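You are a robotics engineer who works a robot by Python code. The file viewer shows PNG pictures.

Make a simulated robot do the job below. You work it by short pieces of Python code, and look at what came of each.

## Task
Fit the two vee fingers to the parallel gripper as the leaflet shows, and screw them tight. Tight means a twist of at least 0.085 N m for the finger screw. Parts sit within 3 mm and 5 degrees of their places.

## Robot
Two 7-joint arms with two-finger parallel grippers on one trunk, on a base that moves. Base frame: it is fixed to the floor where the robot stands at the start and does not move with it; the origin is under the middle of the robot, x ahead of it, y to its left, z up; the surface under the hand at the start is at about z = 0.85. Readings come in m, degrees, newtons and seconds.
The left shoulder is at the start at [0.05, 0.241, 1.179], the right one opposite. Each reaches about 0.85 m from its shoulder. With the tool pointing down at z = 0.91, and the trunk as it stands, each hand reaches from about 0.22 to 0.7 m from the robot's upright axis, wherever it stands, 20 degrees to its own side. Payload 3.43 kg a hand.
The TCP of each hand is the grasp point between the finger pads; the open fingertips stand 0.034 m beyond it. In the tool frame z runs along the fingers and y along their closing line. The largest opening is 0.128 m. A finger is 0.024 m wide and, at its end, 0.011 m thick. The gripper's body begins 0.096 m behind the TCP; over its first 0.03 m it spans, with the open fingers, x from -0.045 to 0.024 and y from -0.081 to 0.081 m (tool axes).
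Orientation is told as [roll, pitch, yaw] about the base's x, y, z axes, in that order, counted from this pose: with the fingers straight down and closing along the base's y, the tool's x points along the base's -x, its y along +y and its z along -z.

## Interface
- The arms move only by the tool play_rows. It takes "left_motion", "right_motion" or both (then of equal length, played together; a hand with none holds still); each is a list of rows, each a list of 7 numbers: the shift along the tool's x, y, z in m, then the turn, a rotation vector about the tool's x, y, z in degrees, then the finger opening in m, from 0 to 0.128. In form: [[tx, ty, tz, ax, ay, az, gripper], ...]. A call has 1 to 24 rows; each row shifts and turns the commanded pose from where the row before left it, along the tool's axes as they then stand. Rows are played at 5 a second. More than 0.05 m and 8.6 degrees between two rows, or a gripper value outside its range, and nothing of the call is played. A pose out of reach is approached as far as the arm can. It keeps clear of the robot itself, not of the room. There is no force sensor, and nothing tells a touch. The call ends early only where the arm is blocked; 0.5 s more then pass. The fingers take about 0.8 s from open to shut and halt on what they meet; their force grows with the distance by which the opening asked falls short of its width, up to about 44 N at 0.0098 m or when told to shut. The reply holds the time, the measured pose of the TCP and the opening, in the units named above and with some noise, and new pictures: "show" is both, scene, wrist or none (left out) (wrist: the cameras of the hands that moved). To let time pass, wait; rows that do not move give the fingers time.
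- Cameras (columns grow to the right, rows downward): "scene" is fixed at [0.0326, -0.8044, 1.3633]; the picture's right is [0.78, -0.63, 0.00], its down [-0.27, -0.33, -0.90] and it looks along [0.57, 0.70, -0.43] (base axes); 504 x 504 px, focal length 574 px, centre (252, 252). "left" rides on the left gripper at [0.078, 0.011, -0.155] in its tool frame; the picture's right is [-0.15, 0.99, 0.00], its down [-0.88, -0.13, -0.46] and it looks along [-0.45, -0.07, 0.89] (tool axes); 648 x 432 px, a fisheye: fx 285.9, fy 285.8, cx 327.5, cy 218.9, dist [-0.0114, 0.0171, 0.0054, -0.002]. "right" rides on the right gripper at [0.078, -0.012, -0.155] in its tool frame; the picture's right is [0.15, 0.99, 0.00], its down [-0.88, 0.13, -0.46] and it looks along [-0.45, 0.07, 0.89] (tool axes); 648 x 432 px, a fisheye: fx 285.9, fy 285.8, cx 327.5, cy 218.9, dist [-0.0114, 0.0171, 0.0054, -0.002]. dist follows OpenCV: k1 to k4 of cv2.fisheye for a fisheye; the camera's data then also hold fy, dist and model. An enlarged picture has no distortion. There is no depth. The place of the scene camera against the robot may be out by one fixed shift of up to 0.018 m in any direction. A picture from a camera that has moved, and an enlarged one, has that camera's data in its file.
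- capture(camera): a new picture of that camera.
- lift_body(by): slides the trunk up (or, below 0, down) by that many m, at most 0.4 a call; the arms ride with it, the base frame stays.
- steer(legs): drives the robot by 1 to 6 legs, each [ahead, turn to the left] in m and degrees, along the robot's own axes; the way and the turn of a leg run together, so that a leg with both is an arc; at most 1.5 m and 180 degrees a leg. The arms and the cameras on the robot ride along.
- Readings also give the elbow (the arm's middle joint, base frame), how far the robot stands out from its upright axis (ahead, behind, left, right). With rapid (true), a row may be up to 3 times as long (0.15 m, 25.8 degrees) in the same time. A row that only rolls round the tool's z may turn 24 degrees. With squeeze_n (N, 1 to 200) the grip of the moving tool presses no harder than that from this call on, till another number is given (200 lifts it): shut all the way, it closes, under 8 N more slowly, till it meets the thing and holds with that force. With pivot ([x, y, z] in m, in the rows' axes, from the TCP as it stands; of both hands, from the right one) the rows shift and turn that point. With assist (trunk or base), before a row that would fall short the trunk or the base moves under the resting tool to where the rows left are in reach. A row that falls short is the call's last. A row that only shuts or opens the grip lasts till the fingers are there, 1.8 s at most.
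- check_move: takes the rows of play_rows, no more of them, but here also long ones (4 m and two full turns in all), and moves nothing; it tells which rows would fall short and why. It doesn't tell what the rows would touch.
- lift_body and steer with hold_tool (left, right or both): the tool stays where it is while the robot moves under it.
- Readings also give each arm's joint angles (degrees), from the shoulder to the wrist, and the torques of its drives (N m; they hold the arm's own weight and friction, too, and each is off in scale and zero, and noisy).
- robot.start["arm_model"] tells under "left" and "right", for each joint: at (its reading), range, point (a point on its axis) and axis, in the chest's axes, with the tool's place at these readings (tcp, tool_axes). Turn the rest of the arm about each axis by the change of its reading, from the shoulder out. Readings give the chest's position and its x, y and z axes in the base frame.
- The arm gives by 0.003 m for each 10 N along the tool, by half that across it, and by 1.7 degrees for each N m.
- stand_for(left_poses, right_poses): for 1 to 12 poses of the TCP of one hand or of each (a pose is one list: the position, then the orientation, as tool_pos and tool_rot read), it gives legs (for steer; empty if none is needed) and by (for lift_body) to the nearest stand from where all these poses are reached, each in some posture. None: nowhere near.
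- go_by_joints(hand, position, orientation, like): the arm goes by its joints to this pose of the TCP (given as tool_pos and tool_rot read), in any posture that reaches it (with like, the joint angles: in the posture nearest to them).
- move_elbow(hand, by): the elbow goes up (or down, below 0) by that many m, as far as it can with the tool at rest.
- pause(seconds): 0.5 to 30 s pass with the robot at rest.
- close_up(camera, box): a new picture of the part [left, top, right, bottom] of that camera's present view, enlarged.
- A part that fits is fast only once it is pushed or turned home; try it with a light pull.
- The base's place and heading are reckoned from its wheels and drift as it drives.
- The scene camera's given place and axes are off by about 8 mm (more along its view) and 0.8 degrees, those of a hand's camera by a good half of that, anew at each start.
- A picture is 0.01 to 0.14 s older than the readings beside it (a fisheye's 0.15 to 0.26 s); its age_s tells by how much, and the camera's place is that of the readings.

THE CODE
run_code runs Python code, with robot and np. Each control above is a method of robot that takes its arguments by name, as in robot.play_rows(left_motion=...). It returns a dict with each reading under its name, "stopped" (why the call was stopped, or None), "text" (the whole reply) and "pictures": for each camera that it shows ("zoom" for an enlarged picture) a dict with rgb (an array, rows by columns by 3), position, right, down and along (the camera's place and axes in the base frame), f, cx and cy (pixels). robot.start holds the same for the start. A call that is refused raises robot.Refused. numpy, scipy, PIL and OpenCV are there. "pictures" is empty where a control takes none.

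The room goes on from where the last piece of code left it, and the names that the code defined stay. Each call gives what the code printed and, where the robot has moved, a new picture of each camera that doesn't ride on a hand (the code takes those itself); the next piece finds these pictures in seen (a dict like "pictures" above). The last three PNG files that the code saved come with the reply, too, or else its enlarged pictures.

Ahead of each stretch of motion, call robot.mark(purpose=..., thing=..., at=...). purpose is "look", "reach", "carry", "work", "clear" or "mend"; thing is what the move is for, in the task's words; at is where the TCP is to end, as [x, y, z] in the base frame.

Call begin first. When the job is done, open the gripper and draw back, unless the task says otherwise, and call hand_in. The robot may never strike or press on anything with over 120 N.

Request:
begin()

```text
The code runs in /workdir/runs/start0.
time_s: 0.0
left_tool_pos: [0.305, 0.0132, 1.2034]
left_tool_rot: [-0.1, 0.0, 0.1]
left_gripper_width: 0.128
left_joint angles: [123.2, 14.6, -75.7, 98.1, -53.6, 105.1, -87.2]
left_joint torques: [10.43, 1.62, 5.15, -1.94, 0.09, 0.11, -0.09]
left_elbow: [0.3032, 0.2961, 1.3514]
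right_tool_pos: [0.3333, -0.3684, 1.1125]
right_tool_rot: [0.1, 0.0, 0.0]
right_gripper_width: 0.1281
right_joint angles: [-1.9, 115.8, 20.8, 116.6, 121.3, -93.7, 32.9]
right_joint torques: [6.39, 5.76, 7.89, -2.8, -0.01, -0.01, 0.04]
right_elbow: [0.0716, -0.5147, 1.3186]
trunk travel left (down, up): [-0.35, 0.051]
robot x, y, heading: [0.0003, -0.0003, -0.1]
stands out: [0.381, 0.28, 0.358, 0.59]
chest position: [-0.0011, 0.0005, 1.1782]
chest axes: [[1.0, 0.0, 0.0], [0.0, 1.0, 0.0], [0.0, 0.0, 1.0]]
at 0 s; pictures: scene
```

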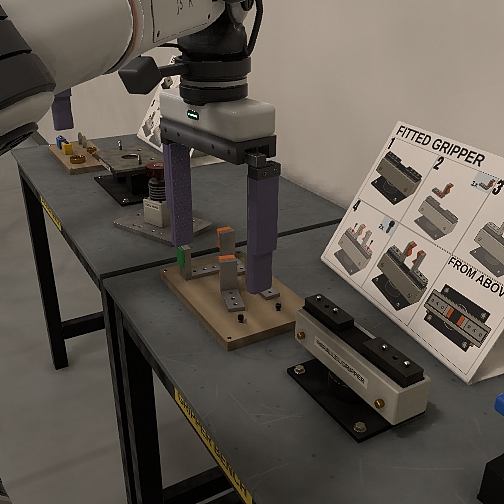

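```python
from PIL import Image
import json
def save(p,name):
    Image.fromarray(p['rgb']).save(name)
print(robot.start.keys())
print(robot.start['text'] if 'text' in robot.start else '')
print(robot.start['arm_model'])
r=robot.capture(camera='left'); L0=r['pictures']['left']; save(L0,'left0.png'); print({k:v for k,v in L0.items() if k!='rgb'})
r=robot.capture(camera='right'); R0=r['pictures']['right']; save(R0,'right0.png'); print({k:v for k,v in R0.items() if k!='rgb'})
r=robot.close_up(camera='scene',box=[315,115,504,385]); Z=r['pictures']['zoom']; save(Z,'z0.png'); print({k:v for k,v in Z.items() if k!='rgb'}, Z['rgb'].shape)
```

```text
dict_keys(['stopped', 'text', 'time_s', 'left_tool_pos', 'left_tool_rot', 'left_gripper_width', 'left_joint angles', 'left_joint torques', 'left_elbow', 'right_tool_pos', 'right_tool_rot', 'right_gripper_width', 'right_joint angles', 'right_joint torques', 'right_elbow', 'trunk travel left (down, up)', 'robot x, y, heading', 'stands out', 'chest position', 'chest axes', 'pictures', 'arm_model'])
time_s: 0.0
left_tool_pos: [0.305, 0.0132, 1.2034]
left_tool_rot: [-0.1, 0.0, 0.1]
left_gripper_width: 0.128
left_joint angles: [123.2, 14.6, -75.7, 98.1, -53.6, 105.1, -87.2]
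left_joint torques: [10.43, 1.62, 5.15, -1.94, 0.09, 0.11, -0.09]
left_elbow: [0.3032, 0.2961, 1.3514]
right_tool_pos: [0.3333, -0.3684, 1.1125]
right_tool_rot: [0.1, 0.0, 0.0]
right_gripper_width: 0.1281
right_joint angles: [-1.9, 115.8, 20.8, 116.6, 121.3, -93.7, 32.9]
right_joint torques: [6.39, 5.76, 7.89, -2.8, -0.01, -0.01, 0.04]
right_elbow: [0.0716, -0.5147, 1.3186]
trunk travel left (down, up): [-0.35, 0.051]
robot x, y, heading: [0.0003, -0.0003, -0.1]
stands out: [0.381, 0.28, 0.358, 0.59]
chest position: [-0.0011, 0.0005, 1.1782]
chest axes: [[1.0, 0.0, 0.0], [0.0, 1.0, 0.0], [0.0, 0.0, 1.0]]
{'left': {'at': [123.24, 14.62, -75.72, 98.1, -53.61, 105.11, -87.21], 'range': [[-66.0, 170.0], [-23.0, 147.0], [-147.0, 147.0], [2.0, 144.0], [-164.0, 164.0], [-115.0, 115.0], [-172.0, 172.0]], 'point': [[0.05, 0.1768, 0.0], [0.05, 0.2412, 0.0], [0.1253, 0.2646, 0.0493], [0.3023, 0.3006, 0.1712], [0.3141, 0.2104, 0.2078], [0.3049, 0.0138, 0.2613], [0.3049, 0.0137, 0.2063]], 'axis': [[0.0, -1.0, 0.0], [-0.5481, 0.0, 0.8364], [-0.8094, -0.2523, -0.5304], [0.5832, -0.2386, -0.7765], [0.0454, 0.964, -0.2621], [0.9989, -0.0469, 0.0006], [-0.0005, 0.0015, 1.0]], 'slides': [False, False, False, False, False, False, False], 'tcp': [0.305, 0.0134, 0.0253], 'tool_axes': [[-1.0, -0.0017, -0.0005], [-0.0017, 1.0, -0.0015], [0.0005, -0.0015, -1.0]]}, 'right': {'at': [-1.87, 115.77, 20.85, 116.59, 121.29, -93.7, 32.88], 'range': [[-66.0, 170.0], [-23.0, 147.0], [-147.0, 147.0], [2.0, 144.0], [-164.0, 164.0], [-115.0, 115.0], [-172.0, 172.0]], 'point': [[0.05, -0.1767, 0.0], [0.05, -0.2411, 0.0], [0.0513, -0.3249, 0.0404], [0.0733, -0.5172, 0.1405], [0.1625, -0.48, 0.1571], [0.3335, -0.3695, 0.1703], [0.3335, -0.3695, 0.1153]], 'axis': [[0.0, -1.0, 0.0], [-0.9995, 0.0, 0.0327], [0.0142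, -0.9006, 0.4345], [-0.3282, 0.4063, 0.8528], [0.8383, 0.5414, 0.0647], [0.5425, -0.84, -0.0001], [0.0001, 0.0002, -1.0]], 'slides': [False, False, False, False, False, False, False], 'tcp': [0.3335, -0.3695, -0.0657], 'tool_axes': [[-1.0, 0.0004, -0.0001], [0.0004, 1.0, 0.0002], [0.0001, 0.0002, -1.0]]}}
{'position': array([0.227 , 0.0248, 1.3594]), 'right': array([ 1.448e-01,  9.895e-01, -9.000e-04]), 'down': array([ 0.8803, -0.1284,  0.4566]), 'along': array([ 0.4517, -0.0668, -0.8897]), 'f': 285.9, 'cx': 327.5, 'cy': 218.9, 'fy': 285.8, 'dist': array([-0.0114,  0.0171,  0.0054, -0.002 ]), 'model': 'fisheye', 'age_s': 0.202}
{'position': array([ 0.2555, -0.38  ,  1.268 ]), 'right': array([-1.454e-01,  9.894e-01, -1.000e-04]), 'down': array([0.8803, 0.1294, 0.4565]), 'along': array([ 0.4516,  0.0664, -0.8898]), 'f': 285.9, 'cx': 327.5, 'cy': 218.9, 'fy': 285.8, 'dist': array([-0.0114,  0.0171,  0.0054, -0.002 ]), 'model': 'fisheye', 'age_s': 0.214}
{'position': array([ 0.0326, -0.8044,  1.3633]), 'right': array([ 0.7766, -0.63  ,  0.    ]), 'down': array([-0.2699, -0.3326, -0.9036]), 'along': array([ 0.5693,  0.7017, -0.4283]), 'f': 1071.9, 'cx': 33.6, 'cy': 255.7, 'age_s': 0.074} (504, 504, 3)
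at 0 s; pictures: left0.png, right0.png, z0.png
```

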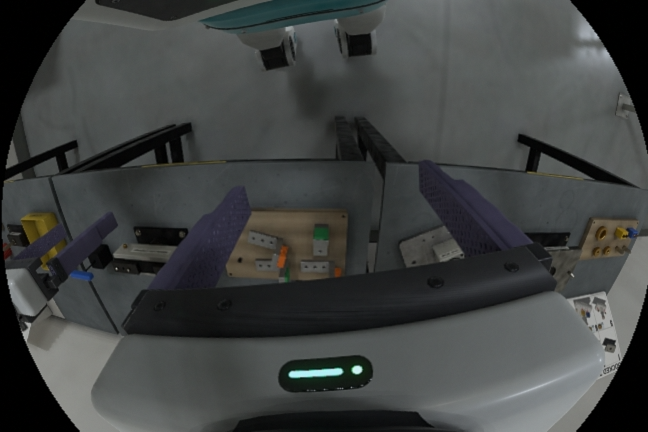

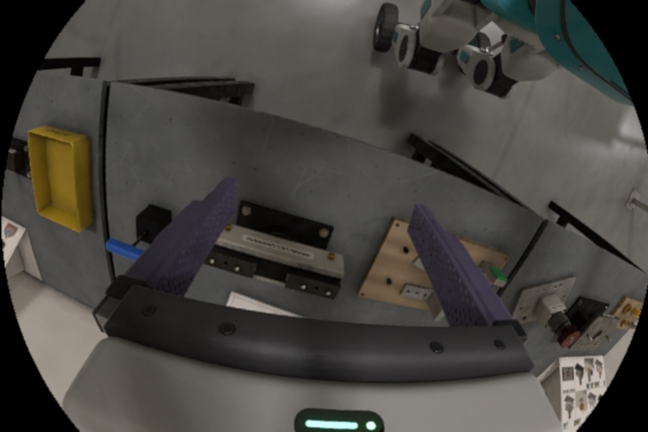

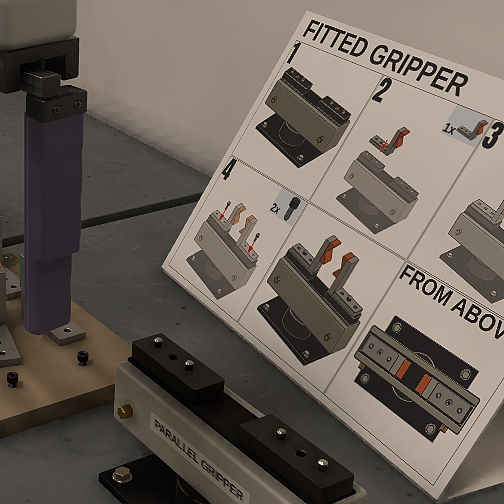

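```python
def zoom(cam,box,name,up=None):
    r=robot.close_up(camera=cam,box=box); Z=r['pictures']['zoom']
    im=Image.fromarray(Z['rgb'])
    if up: im=im.resize((int(im.width*up),int(im.height*up)),Image.BICUBIC)
    im.save(name); return Z
Z1=zoom('scene',[335,205,435,315],'z1.png',1.8)
Z2=zoom('scene',[415,260,504,355],'z2.png',1.8)
Z3=zoom('scene',[405,160,504,270],'z3.png',1.8)
```

```text
at 0 s; pictures: z1.png, z2.png, z3.png
```

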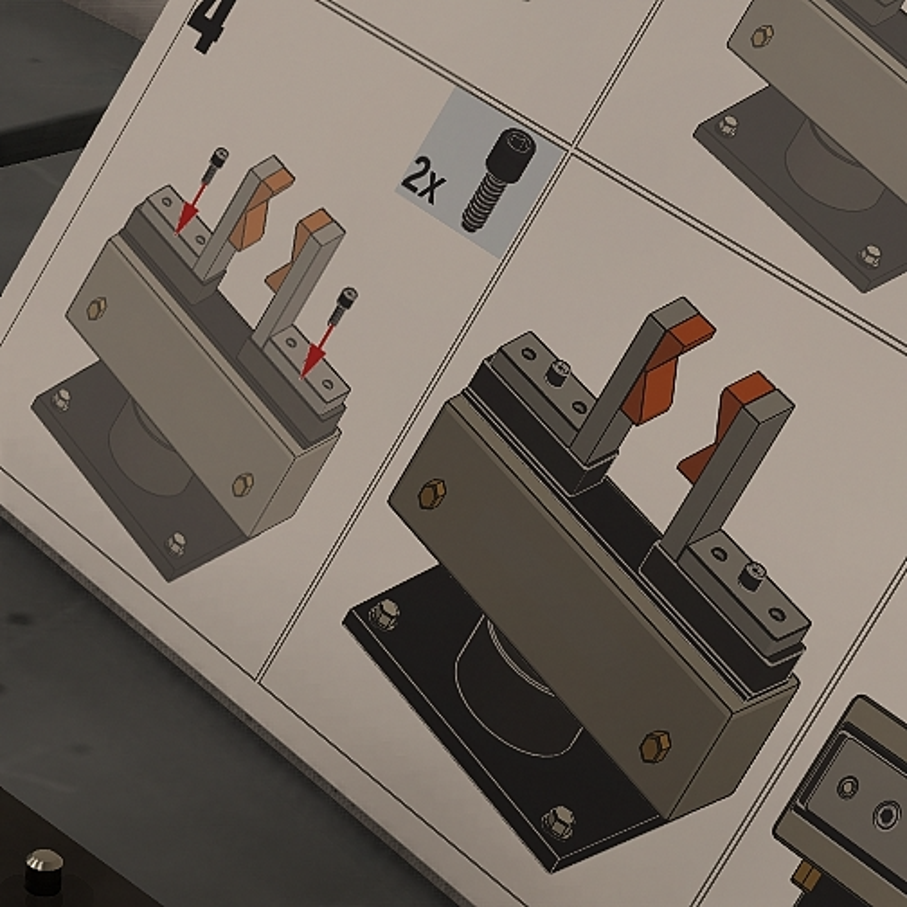

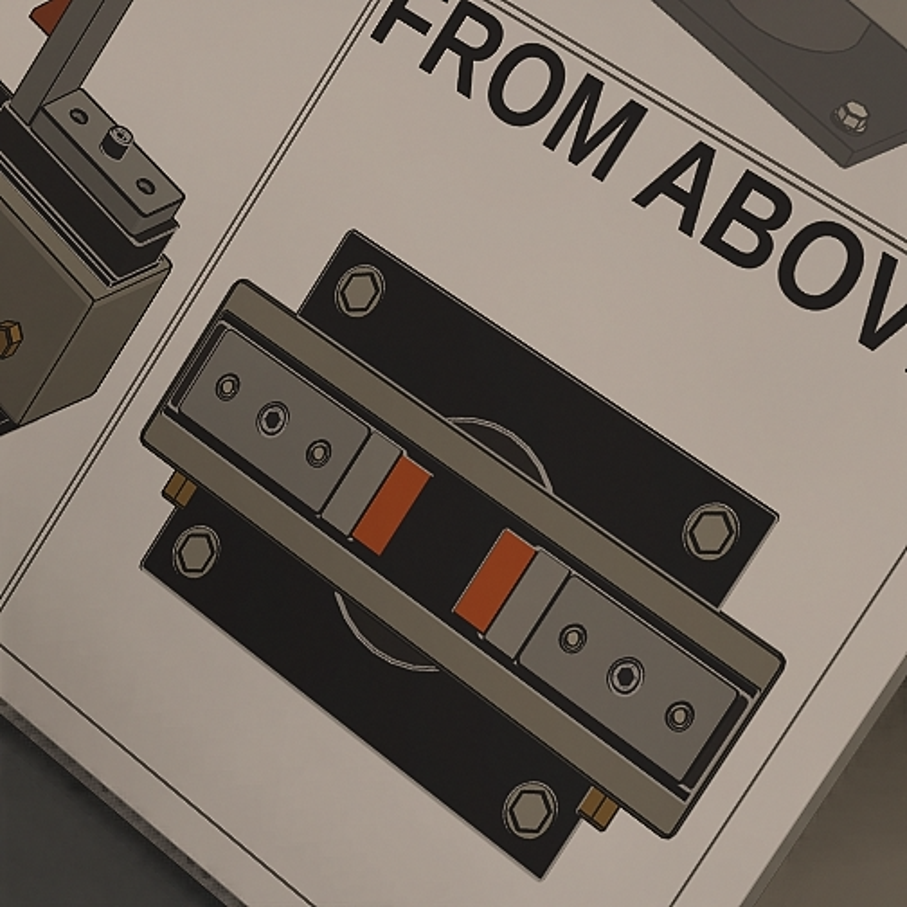

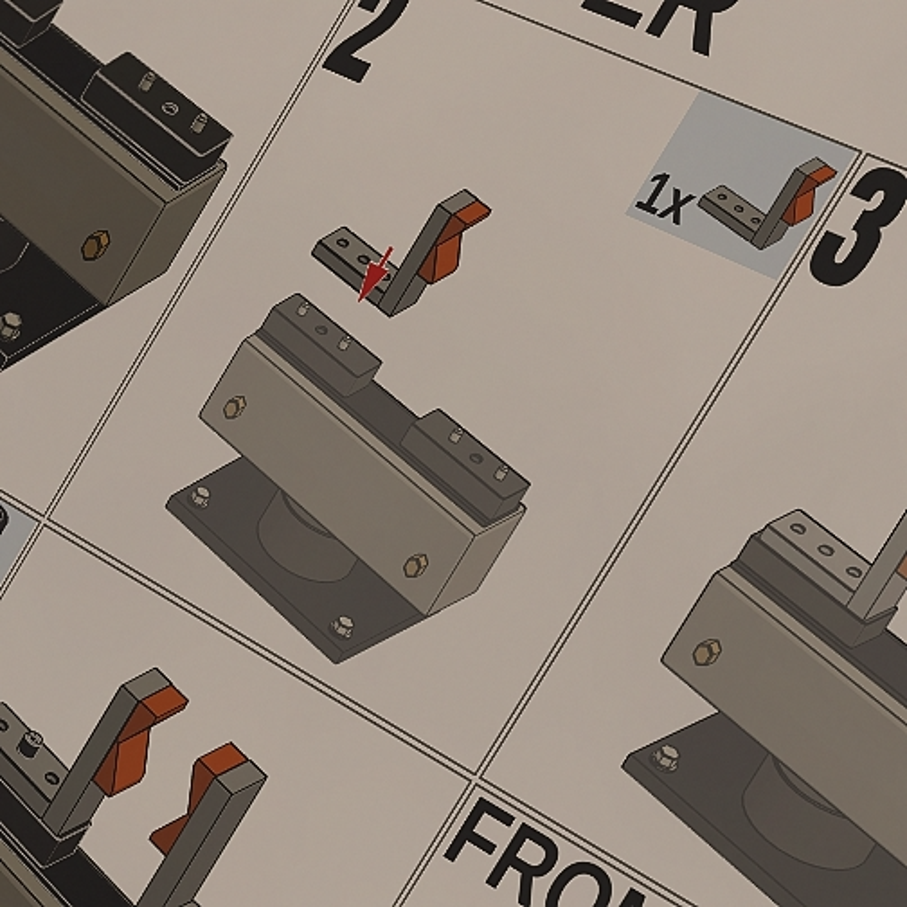

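```python
Z4=zoom('scene',[165,215,305,355],'z4.png',1.8)
Z5=zoom('scene',[280,285,440,445],'z5.png',1.8)
Z6=zoom('left',[220,195,360,300],'z6.png',1.5)
```

```text
at 0 s; pictures: z4.png, z5.png, z6.png
```

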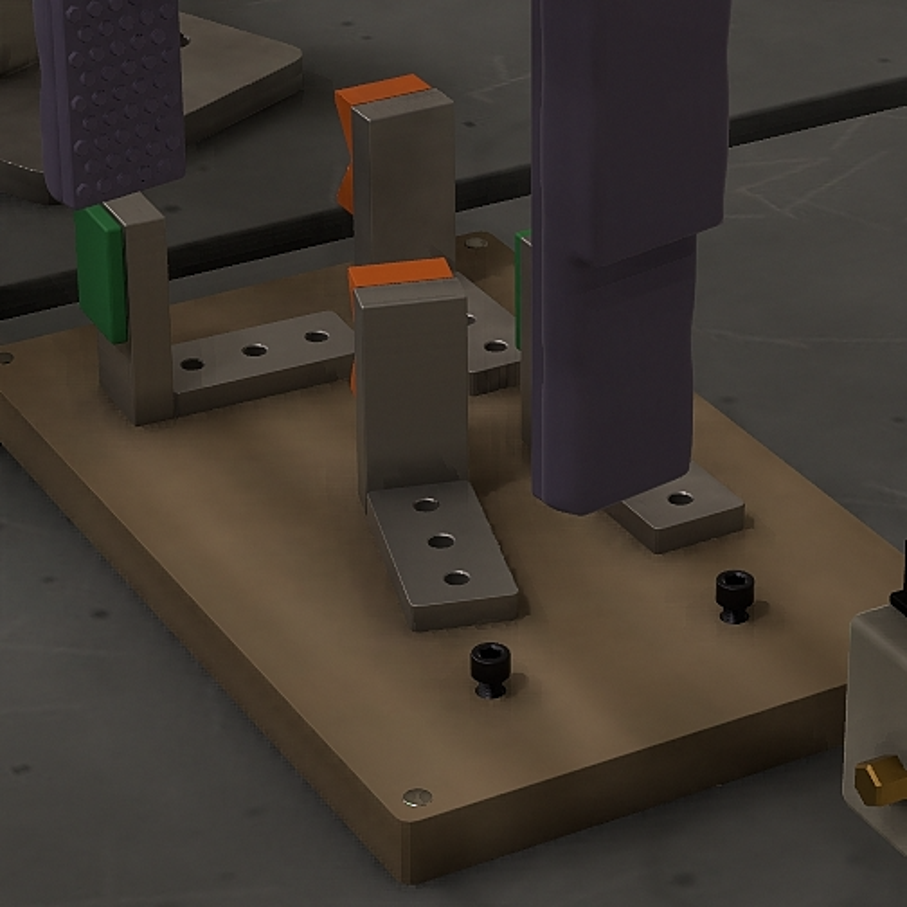

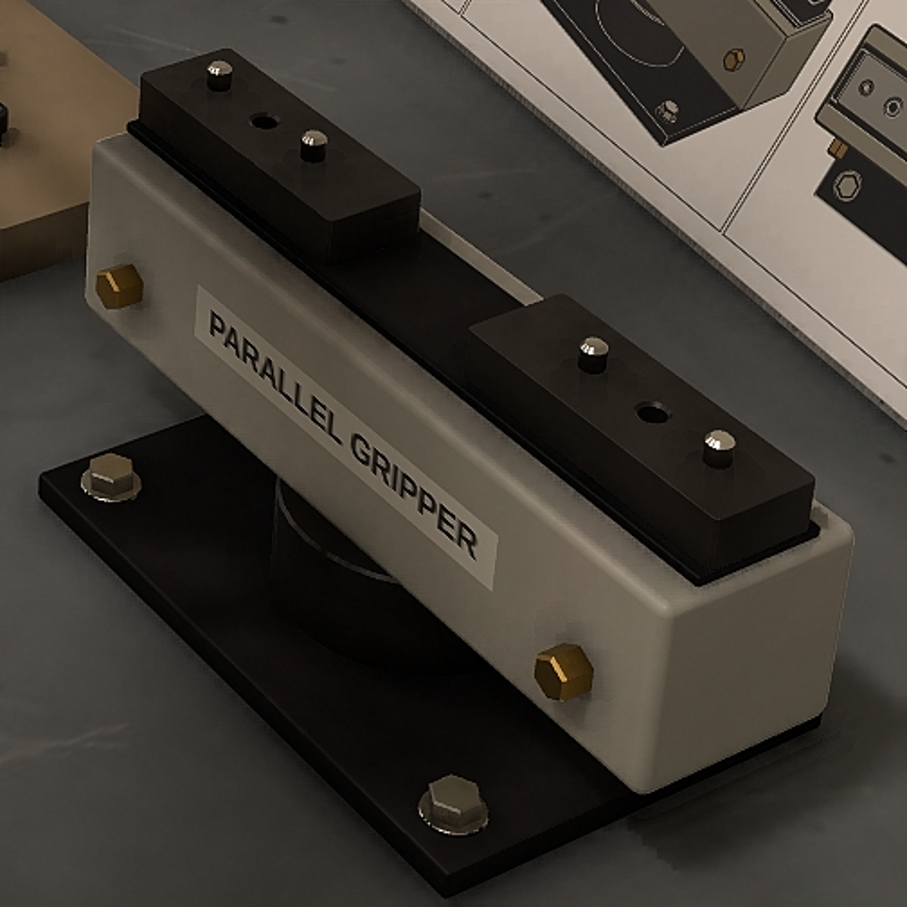

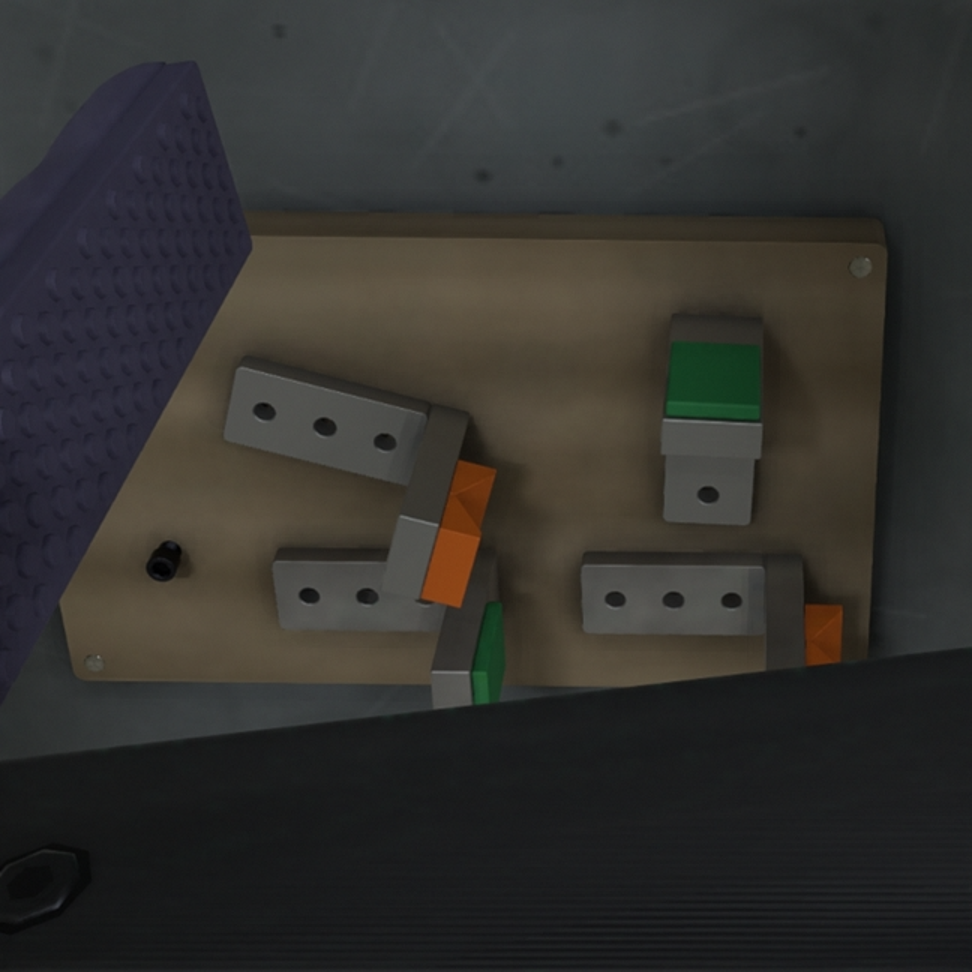

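```python
Z7=zoom('right',[85,185,205,285],'z7.png',1.5)
Z8=zoom('right',[205,190,355,310],'z8.png',1.5)
Z9=zoom('right',[350,205,520,330],'z9.png',1.5)
for Z in (Z7,Z8,Z9): print({k:v for k,v in Z.items() if k!='rgb'}, Z['rgb'].shape)
```

```text
{'position': array([ 0.2555, -0.38  ,  1.268 ]), 'right': array([-1.454e-01,  9.894e-01, -1.000e-04]), 'down': array([0.8803, 0.1294, 0.4565]), 'along': array([ 0.4516,  0.0664, -0.8898]), 'f': 925.0, 'cx': 1071.5, 'cy': 251.3, 'age_s': 0.214} (648, 648, 3)
{'position': array([ 0.2555, -0.38  ,  1.268 ]), 'right': array([-1.454e-01,  9.894e-01, -1.000e-04]), 'down': array([0.8803, 0.1294, 0.4565]), 'along': array([ 0.4516,  0.0664, -0.8898]), 'f': 1126.1, 'cx': 535.1, 'cy': 185.7, 'age_s': 0.214} (648, 648, 3)
{'position': array([ 0.2555, -0.38  ,  1.268 ]), 'right': array([-1.454e-01,  9.894e-01, -1.000e-04]), 'down': array([0.8803, 0.1294, 0.4565]), 'along': array([ 0.4516,  0.0664, -0.8898]), 'f': 838.4, 'cx': -66.4, 'cy': 141.8, 'age_s': 0.214} (648, 648, 3)
at 0 s; pictures: z7.png, z8.png, z9.png
```

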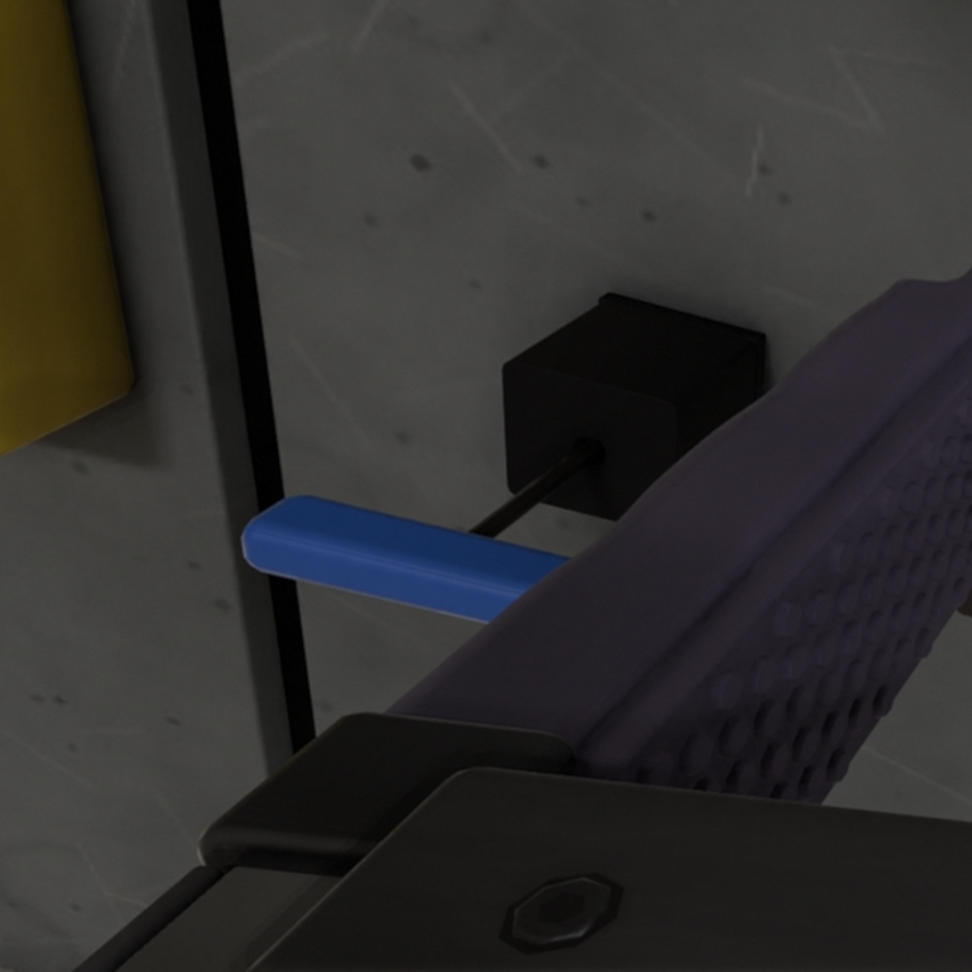

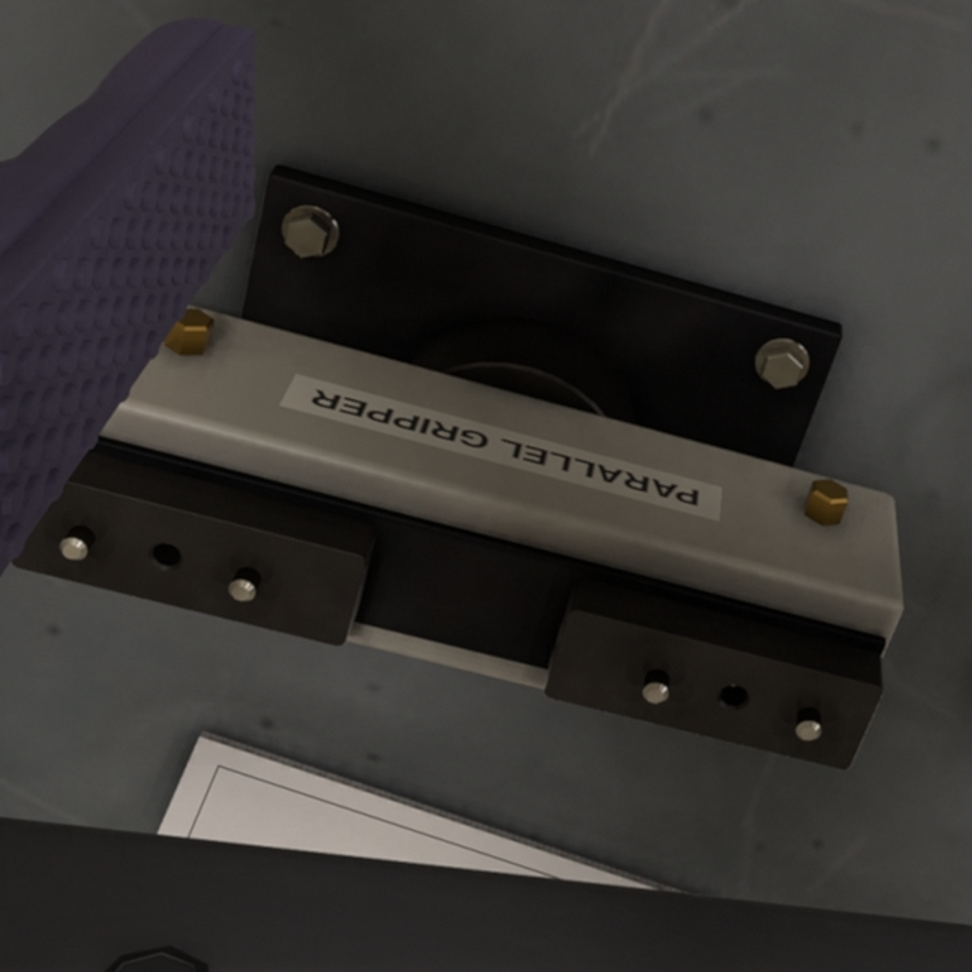

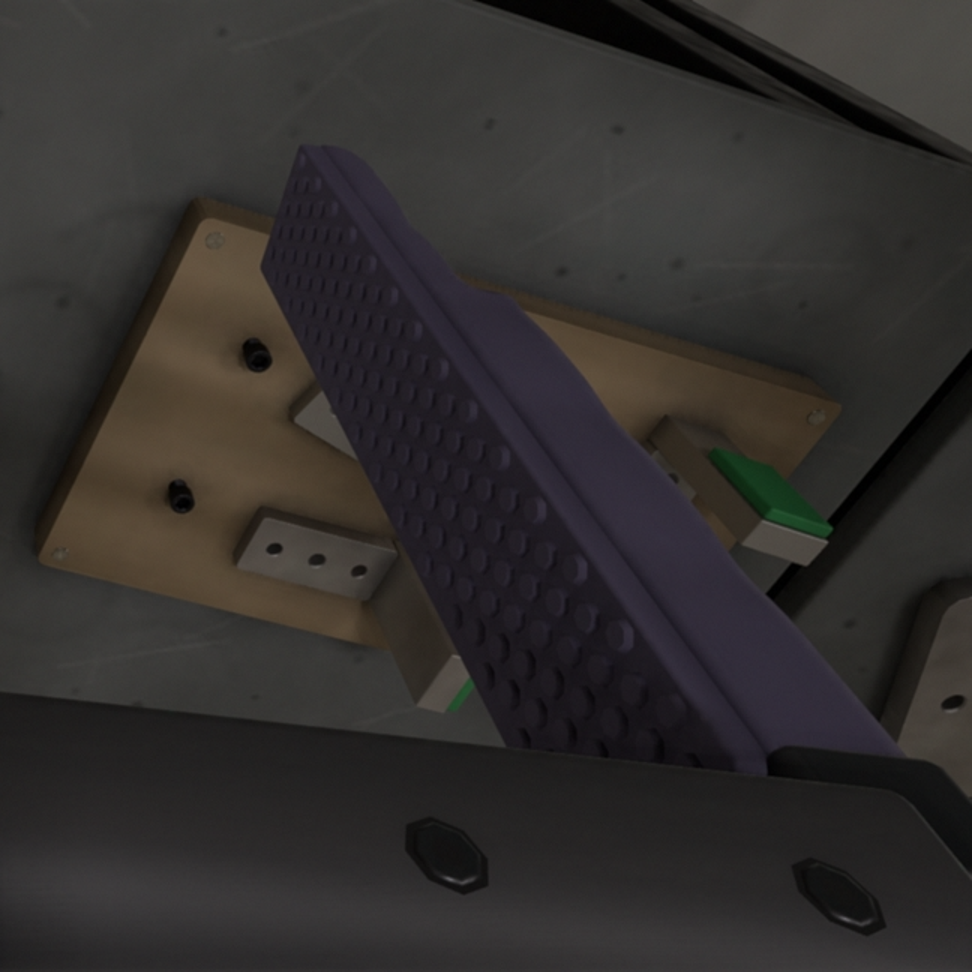

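```python
Z10=zoom('scene',[404,380,504,504],'z10.png',1.5)
Z11=zoom('left',[50,220,130,300],'z11.png',1.5)
Z12=zoom('left',[100,215,200,290],'z12.png',1.5)
```

```text
at 0 s; pictures: z10.png, z11.png, z12.png
```

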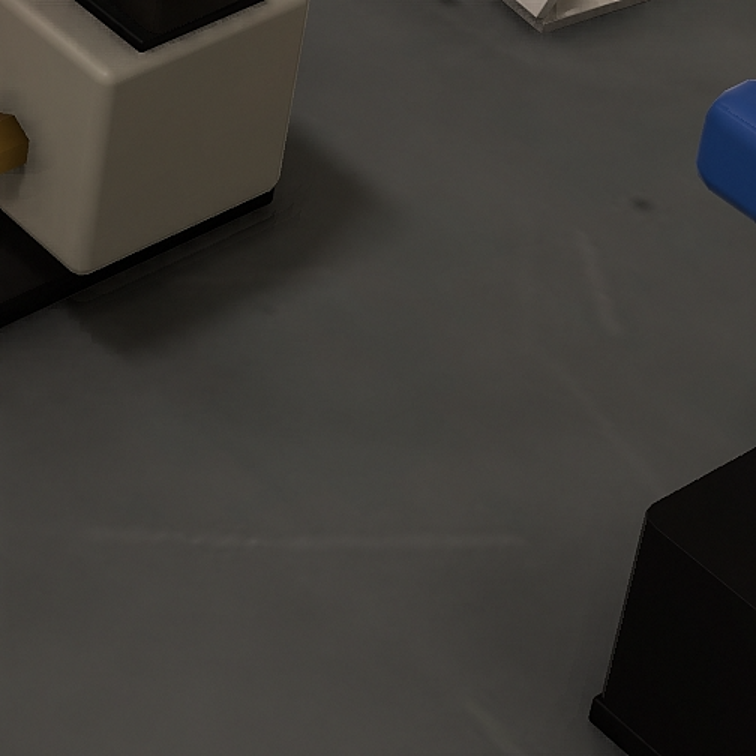

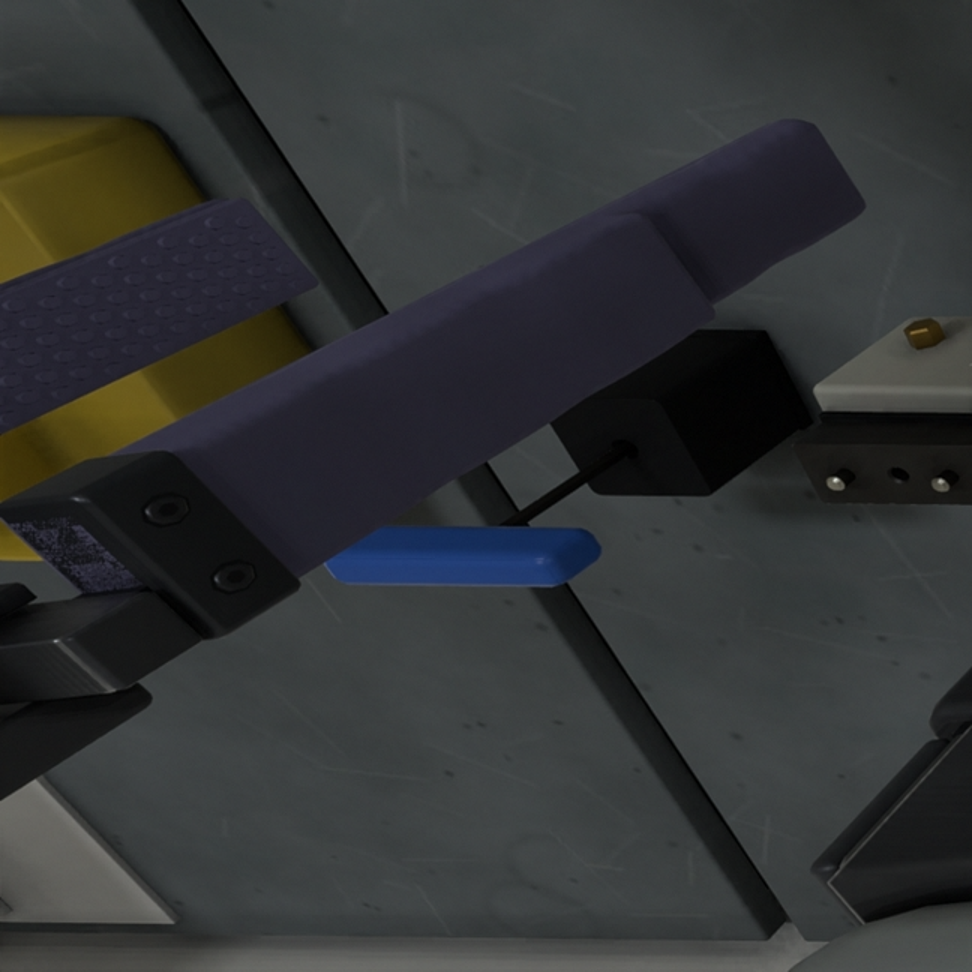

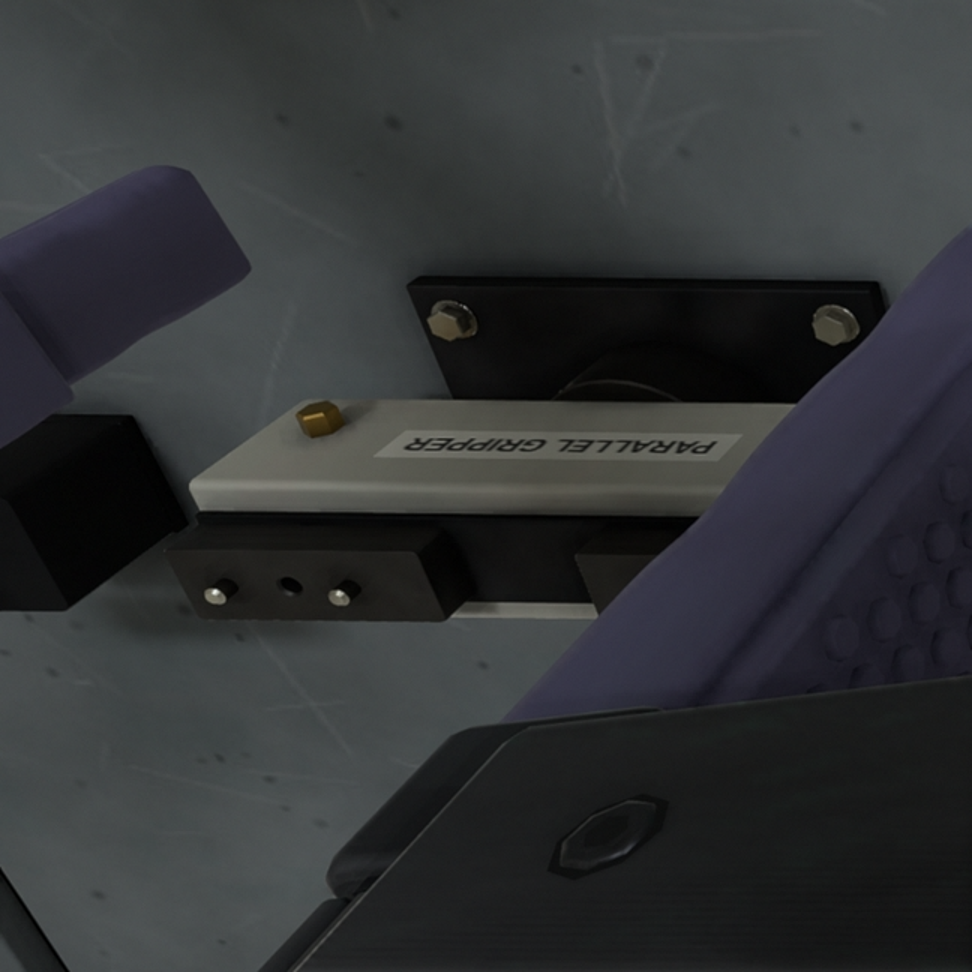

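```python
np.set_printoptions(precision=4,suppress=True,linewidth=160)
def ray(Z,u,v,up=1):
    u=u/up; v=v/up
    d=Z['along']+Z['right']*(u-Z['cx'])/Z['f']+Z['down']*(v-Z['cy'])/Z['f']
    return np.array(Z['position']),d/np.linalg.norm(d)
def tri(rays):
    A=np.zeros((3,3));b=np.zeros(3)
    for o,d in rays:
        M=np.eye(3)-np.outer(d,d);A+=M;b+=M@o
    p=np.linalg.solve(A,b)
    return p,np.array([np.linalg.norm(np.cross(p-o,d))*1000 for o,d in rays])
def onz(r,z):
    o,d=r; return o+d*(z-o[2])/d[2]
def proj(Z,p,up=1):
    q=np.array(p)-Z['position']; z=q@Z['along']
    return np.array([Z['cx']+Z['f']*(q@Z['right'])/z,Z['cy']+Z['f']*(q@Z['down'])/z])*up
obs={
'pinR_out':[(Z5,719,440,1.8),(Z8,74,547,1.5),(Z12,215,595,1.5)],
'pinR_in':[(Z5,594,346,1.8),(Z8,242,589,1.5),(Z12,338,597,1.5)],
'holeR':[(Z5,653,411,1.8),(Z8,166,555,1.5),(Z12,289,585,1.5)],
'pinL_in':[(Z5,314,138,1.8),(Z8,656,691,1.5)],
'pinL_out':[(Z5,219,68,1.8),(Z8,808,730,1.5)],
'holeL':[(Z5,263,121,1.8),(Z8,734,695,1.5)],
'boltR':[(Z5,454,790,1.8),(Z8,305,236,1.5),(Z12,446,323,1.5)],
'boltL':[(Z5,111,465,1.8),(Z8,783,369,1.5),(Z12,830,327,1.5)],
'screwA':[(Z4,490,652,1.8),(Z9,259,361,1.5)],
'screwB':[(Z4,735,579,1.8),(Z9,182,503,1.5),(Z6,161,567,1.5)],
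'greenhole':[(Z4,680,498,1.8),(Z9,274,549,1.5),(Z6,309,596,1.5)],
'A_h1':[(Z4,456,577,1.8),(Z6,264,411,1.5)],
'A_h2':[(Z4,441,540,1.8),(Z6,324,427,1.5)],
'A_h3':[(Z4,426,505,1.8),(Z6,385,442,1.5)],
'B_h1':[(Z4,495,346,1.8),(Z6,615,599,1.5)],
'A_top1':[(Z4,355,289,1.8),(Z6,440,523,1.5)],
'A_top2':[(Z4,467,295,1.8),(Z6,383,594,1.5)],
'boardnail':[(Z4,417,797,1.8),(Z9,215,240,1.5)],
'boardnail2':[(Z4,5,357,1.8),(Z9,816,417,1.5),(Z6,860,267,1.5)],
'keyhole':[(Z7,589,451,1.5),(Z11,624,449,1.5)],
}
for k,o in obs.items():
    print(k,*tri([ray(*x) for x in o]))
```

```text
pinR_out [ 0.498  -0.5006  0.963 ] [11.2417  5.7562 13.9258]
pinR_in [ 0.5043 -0.4641  0.9629] [11.4008  5.8133 13.9609]
holeR [ 0.5011 -0.4823  0.9581] [11.4587  5.8027 14.0977]
pinL_in [ 0.5144 -0.3765  0.9772] [3.9789 3.9789]
pinL_out [ 0.5193 -0.3414  0.9783] [3.708 3.708]
holeL [ 0.5165 -0.3588  0.9729] [3.8078 3.8078]
boltR [ 0.4607 -0.4725  0.8737] [11.9144  7.202  14.9624]
boltL [ 0.4821 -0.3448  0.8729] [12.4288  7.2365 15.1645]
screwA [ 0.4775 -0.2254  0.9115] [2.6197 2.6197]
screwB [ 0.5557 -0.2184  0.8864] [12.5884  7.3856 15.1467]
greenhole [ 0.5752 -0.1754  0.8837] [12.3616  7.2755 14.8484]
A_h1 [ 0.5027 -0.1668  0.8869] [12.9464 12.9464]
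A_h2 [ 0.5108 -0.1502  0.887 ] [12.9397 12.9397]
A_h3 [ 0.5188 -0.1333  0.8867] [12.9752 12.9752]
B_h1 [ 0.5876 -0.0747  0.8863] [13.2313 13.2313]
A_top1 [ 0.5167 -0.1077  0.9387] [13.2114 13.2114]
A_top2 [ 0.5373 -0.1289  0.9388] [12.5704 12.5704]
boardnail [ 0.4393 -0.2484  0.9003] [2.2988 2.2988]
boardnail2 [0.4872 0.015  0.8774] [12.8616  7.2489 15.1634]
keyhole [ 0.5135 -0.6635  0.8862] [7.444 7.444]
at 0 s; pictures: none, as the robot has not moved
```

```python
Za=zoom('right',[190,165,260,235],'za.png',1.5)
Zb=zoom('right',[390,190,460,260],'zb.png',1.5)
Zc=zoom('scene',[160,180,290,310],'zc.png',2)
rs=[robot.capture(camera='right') for i in range(8)]
print(rs[0].keys())
print(rs[0]['text'])
for r in rs: print(r.get('right_tool_pos'),r.get('right_tool_rot'),r['pictures']['right']['position'],r['pictures']['right']['along'],r.get('right_joint torques'))
```

```text
dict_keys(['stopped', 'text', 'taken', 'pictures'])
taken
None None [ 0.2555 -0.38    1.268 ] [ 0.4516  0.0664 -0.8898] None
None None [ 0.2555 -0.38    1.268 ] [ 0.4516  0.0664 -0.8898] None
None None [ 0.2555 -0.38    1.268 ] [ 0.4516  0.0664 -0.8898] None
None None [ 0.2555 -0.38    1.268 ] [ 0.4516  0.0664 -0.8898] None
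None None [ 0.2555 -0.38    1.268 ] [ 0.4516  0.0664 -0.8898] None
None None [ 0.2555 -0.38    1.268 ] [ 0.4516  0.0664 -0.8898] None
None None [ 0.2555 -0.38    1.268 ] [ 0.4516  0.0664 -0.8898] None
None None [ 0.2555 -0.38    1.268 ] [ 0.4516  0.0664 -0.8898] None
at 0 s; pictures: za.png, zb.png, zc.png
```

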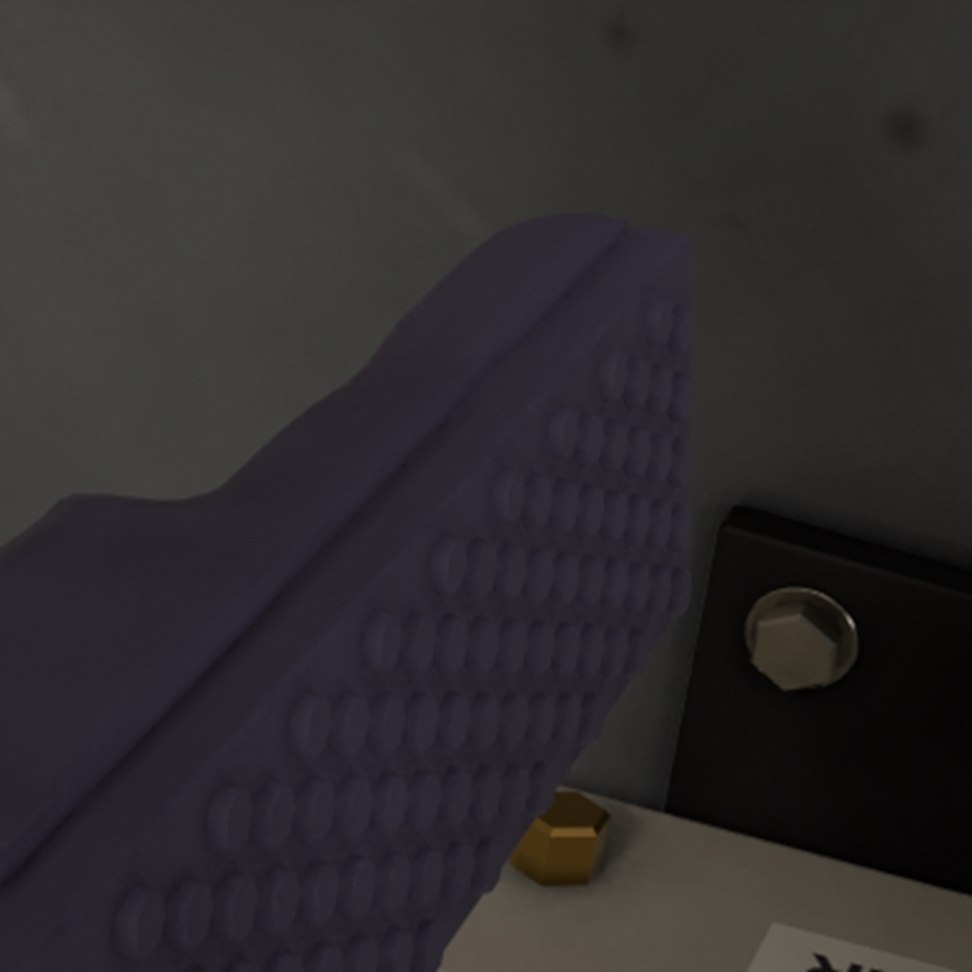

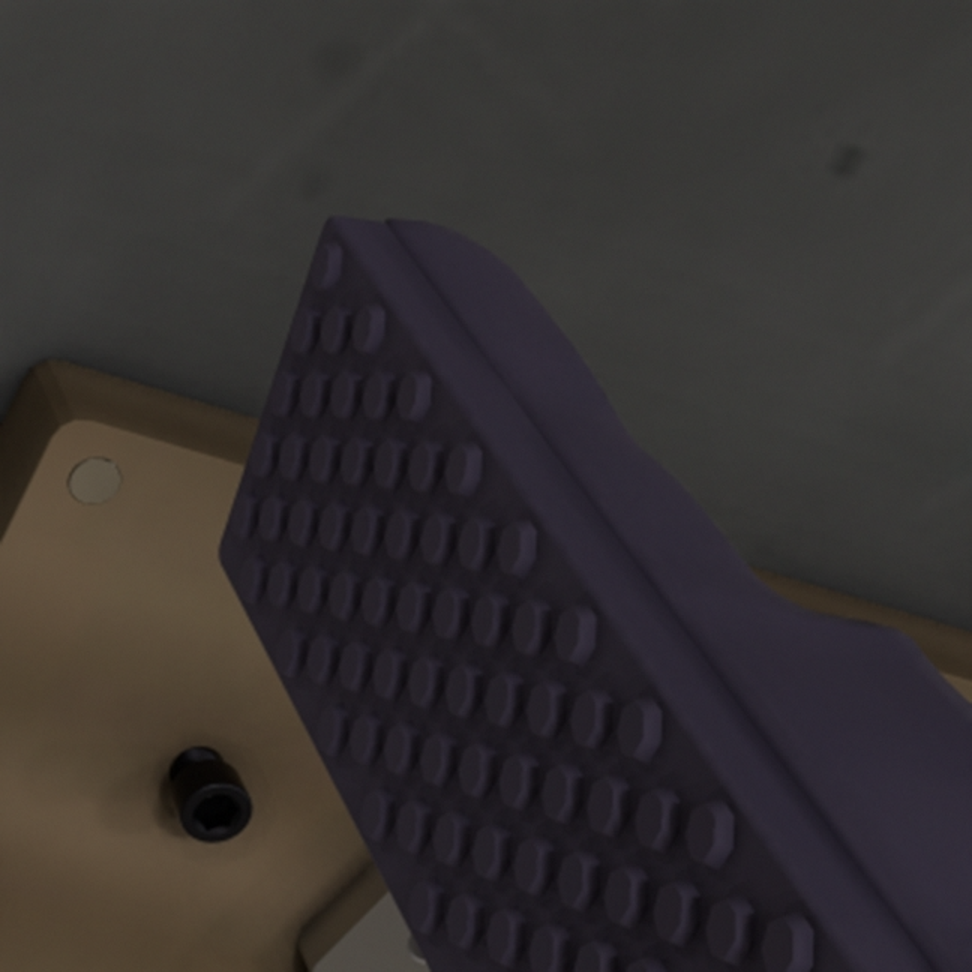

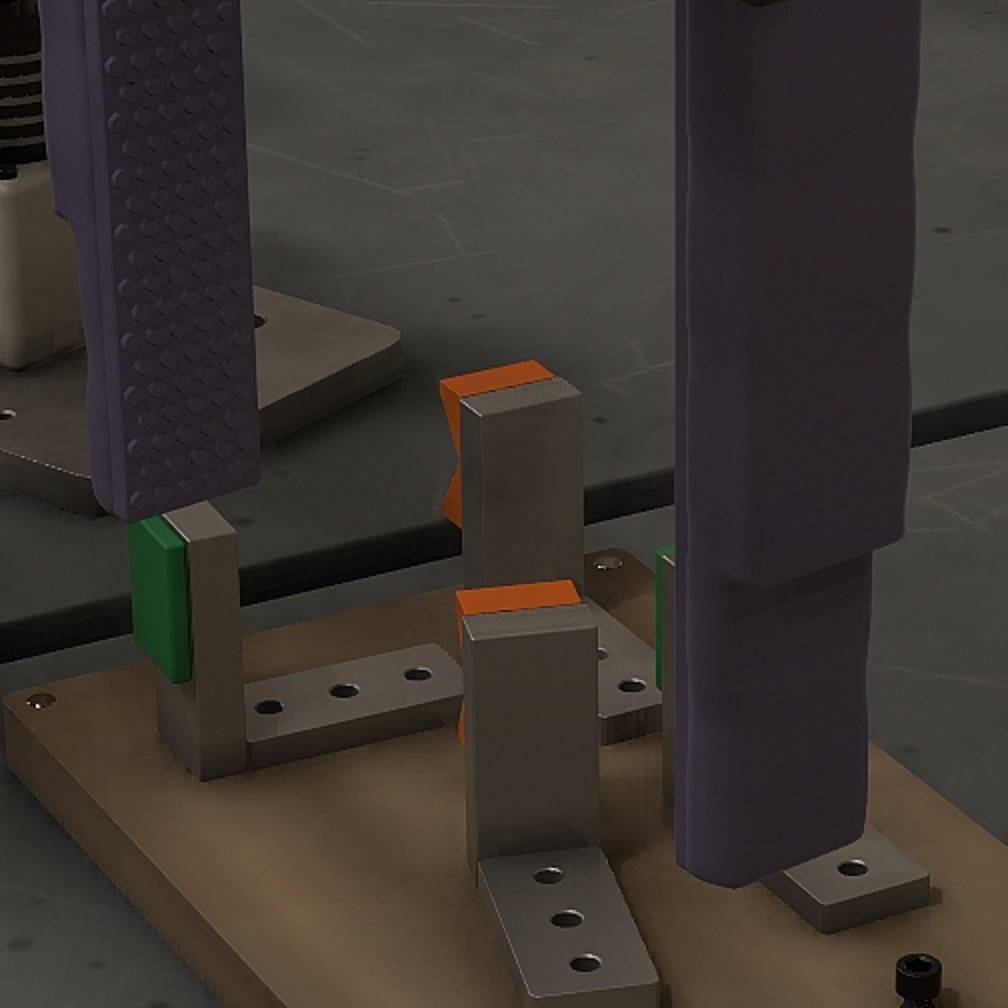

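```python
from scipy.spatial.transform import Rotation as Rot
from scipy.optimize import least_squares
R_DOWN=np.diag([-1.,1,-1])
def rpy2R(rpy): return Rot.from_euler('xyz',rpy,degrees=True).as_matrix()@R_DOWN
def R2rpy(R): return Rot.from_matrix(R@R_DOWN.T).as_euler('xyz',degrees=True)
def camR(Z):
    R=np.array([Z['right'],Z['down'],Z['along']]).T
    U,_,Vt=np.linalg.svd(R); return U@Vt
S=robot.start
Rt=rpy2R(S['right_tool_rot']); pt=np.array(S['right_tool_pos'])
print(Rt.T@camR(R0), Rt.T@(R0['position']-pt))
Rl=rpy2R(S['left_tool_rot']); pl=np.array(S['left_tool_pos'])
print(Rl.T@camR(L0), Rl.T@(L0['position']-pl))
Rm=np.array(S['arm_model']['right']['tool_axes']).T
print(Rm.T@camR(R0))
Rm=np.array(S['arm_model']['left']['tool_axes']).T
print(Rm.T@camR(L0))
print(proj(Za,pt+Rt@[0.012,-0.064,0.034],1.5),proj(Za,pt+Rt@[-0.012,-0.064,0.034],1.5))
print(proj(Zb,pt+Rt@[0.012,0.064,0.034],1.5),proj(Zb,pt+Rt@[-0.012,0.064,0.034],1.5))
print(proj(Zc,pt+Rt@[0.012,0.064,0.034],2),proj(Zc,pt+Rt@[-0.012,0.064,0.034],2),proj(Zc,pt+Rt@[0.012,-0.064,0.034],2))
print(proj(Z11,pt+Rt@[0.012,-0.064,0.034],1.5),proj(Z11,pt+Rt@[-0.012,-0.064,0.034],1.5),proj(Z11,pt+Rt@[-0.012,0.075,0.034],1.5))
```

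```text
[[ 0.1454 -0.8803 -0.4516]
 [ 0.9894  0.1302  0.0648]
 [ 0.0018 -0.4562  0.8899]] [ 0.0778 -0.0113 -0.1555]
[[-0.1465 -0.8801 -0.4516]
 [ 0.9892 -0.1307 -0.0661]
 [-0.0009 -0.4564  0.8898]] [ 0.078   0.0115 -0.156 ]
[[ 0.1458 -0.8803 -0.4515]
 [ 0.9893  0.1298  0.0663]
 [ 0.0002 -0.4563  0.8898]]
[[-0.1464 -0.8804 -0.4511]
 [ 0.9892 -0.1306 -0.0663]
 [-0.0006 -0.456   0.89  ]]
[723.677 121.463] [722.3733 498.83  ]
[340.4525  86.9295] [228.17   443.2675]
[ 78.6621 649.0749] [219.4976 602.8521] [ 630.4979 1011.8632]
[208.289  225.6083] [286.8835 314.9834] [843.7321 240.4445]
at 0 s; pictures: none, as the robot has not moved
```

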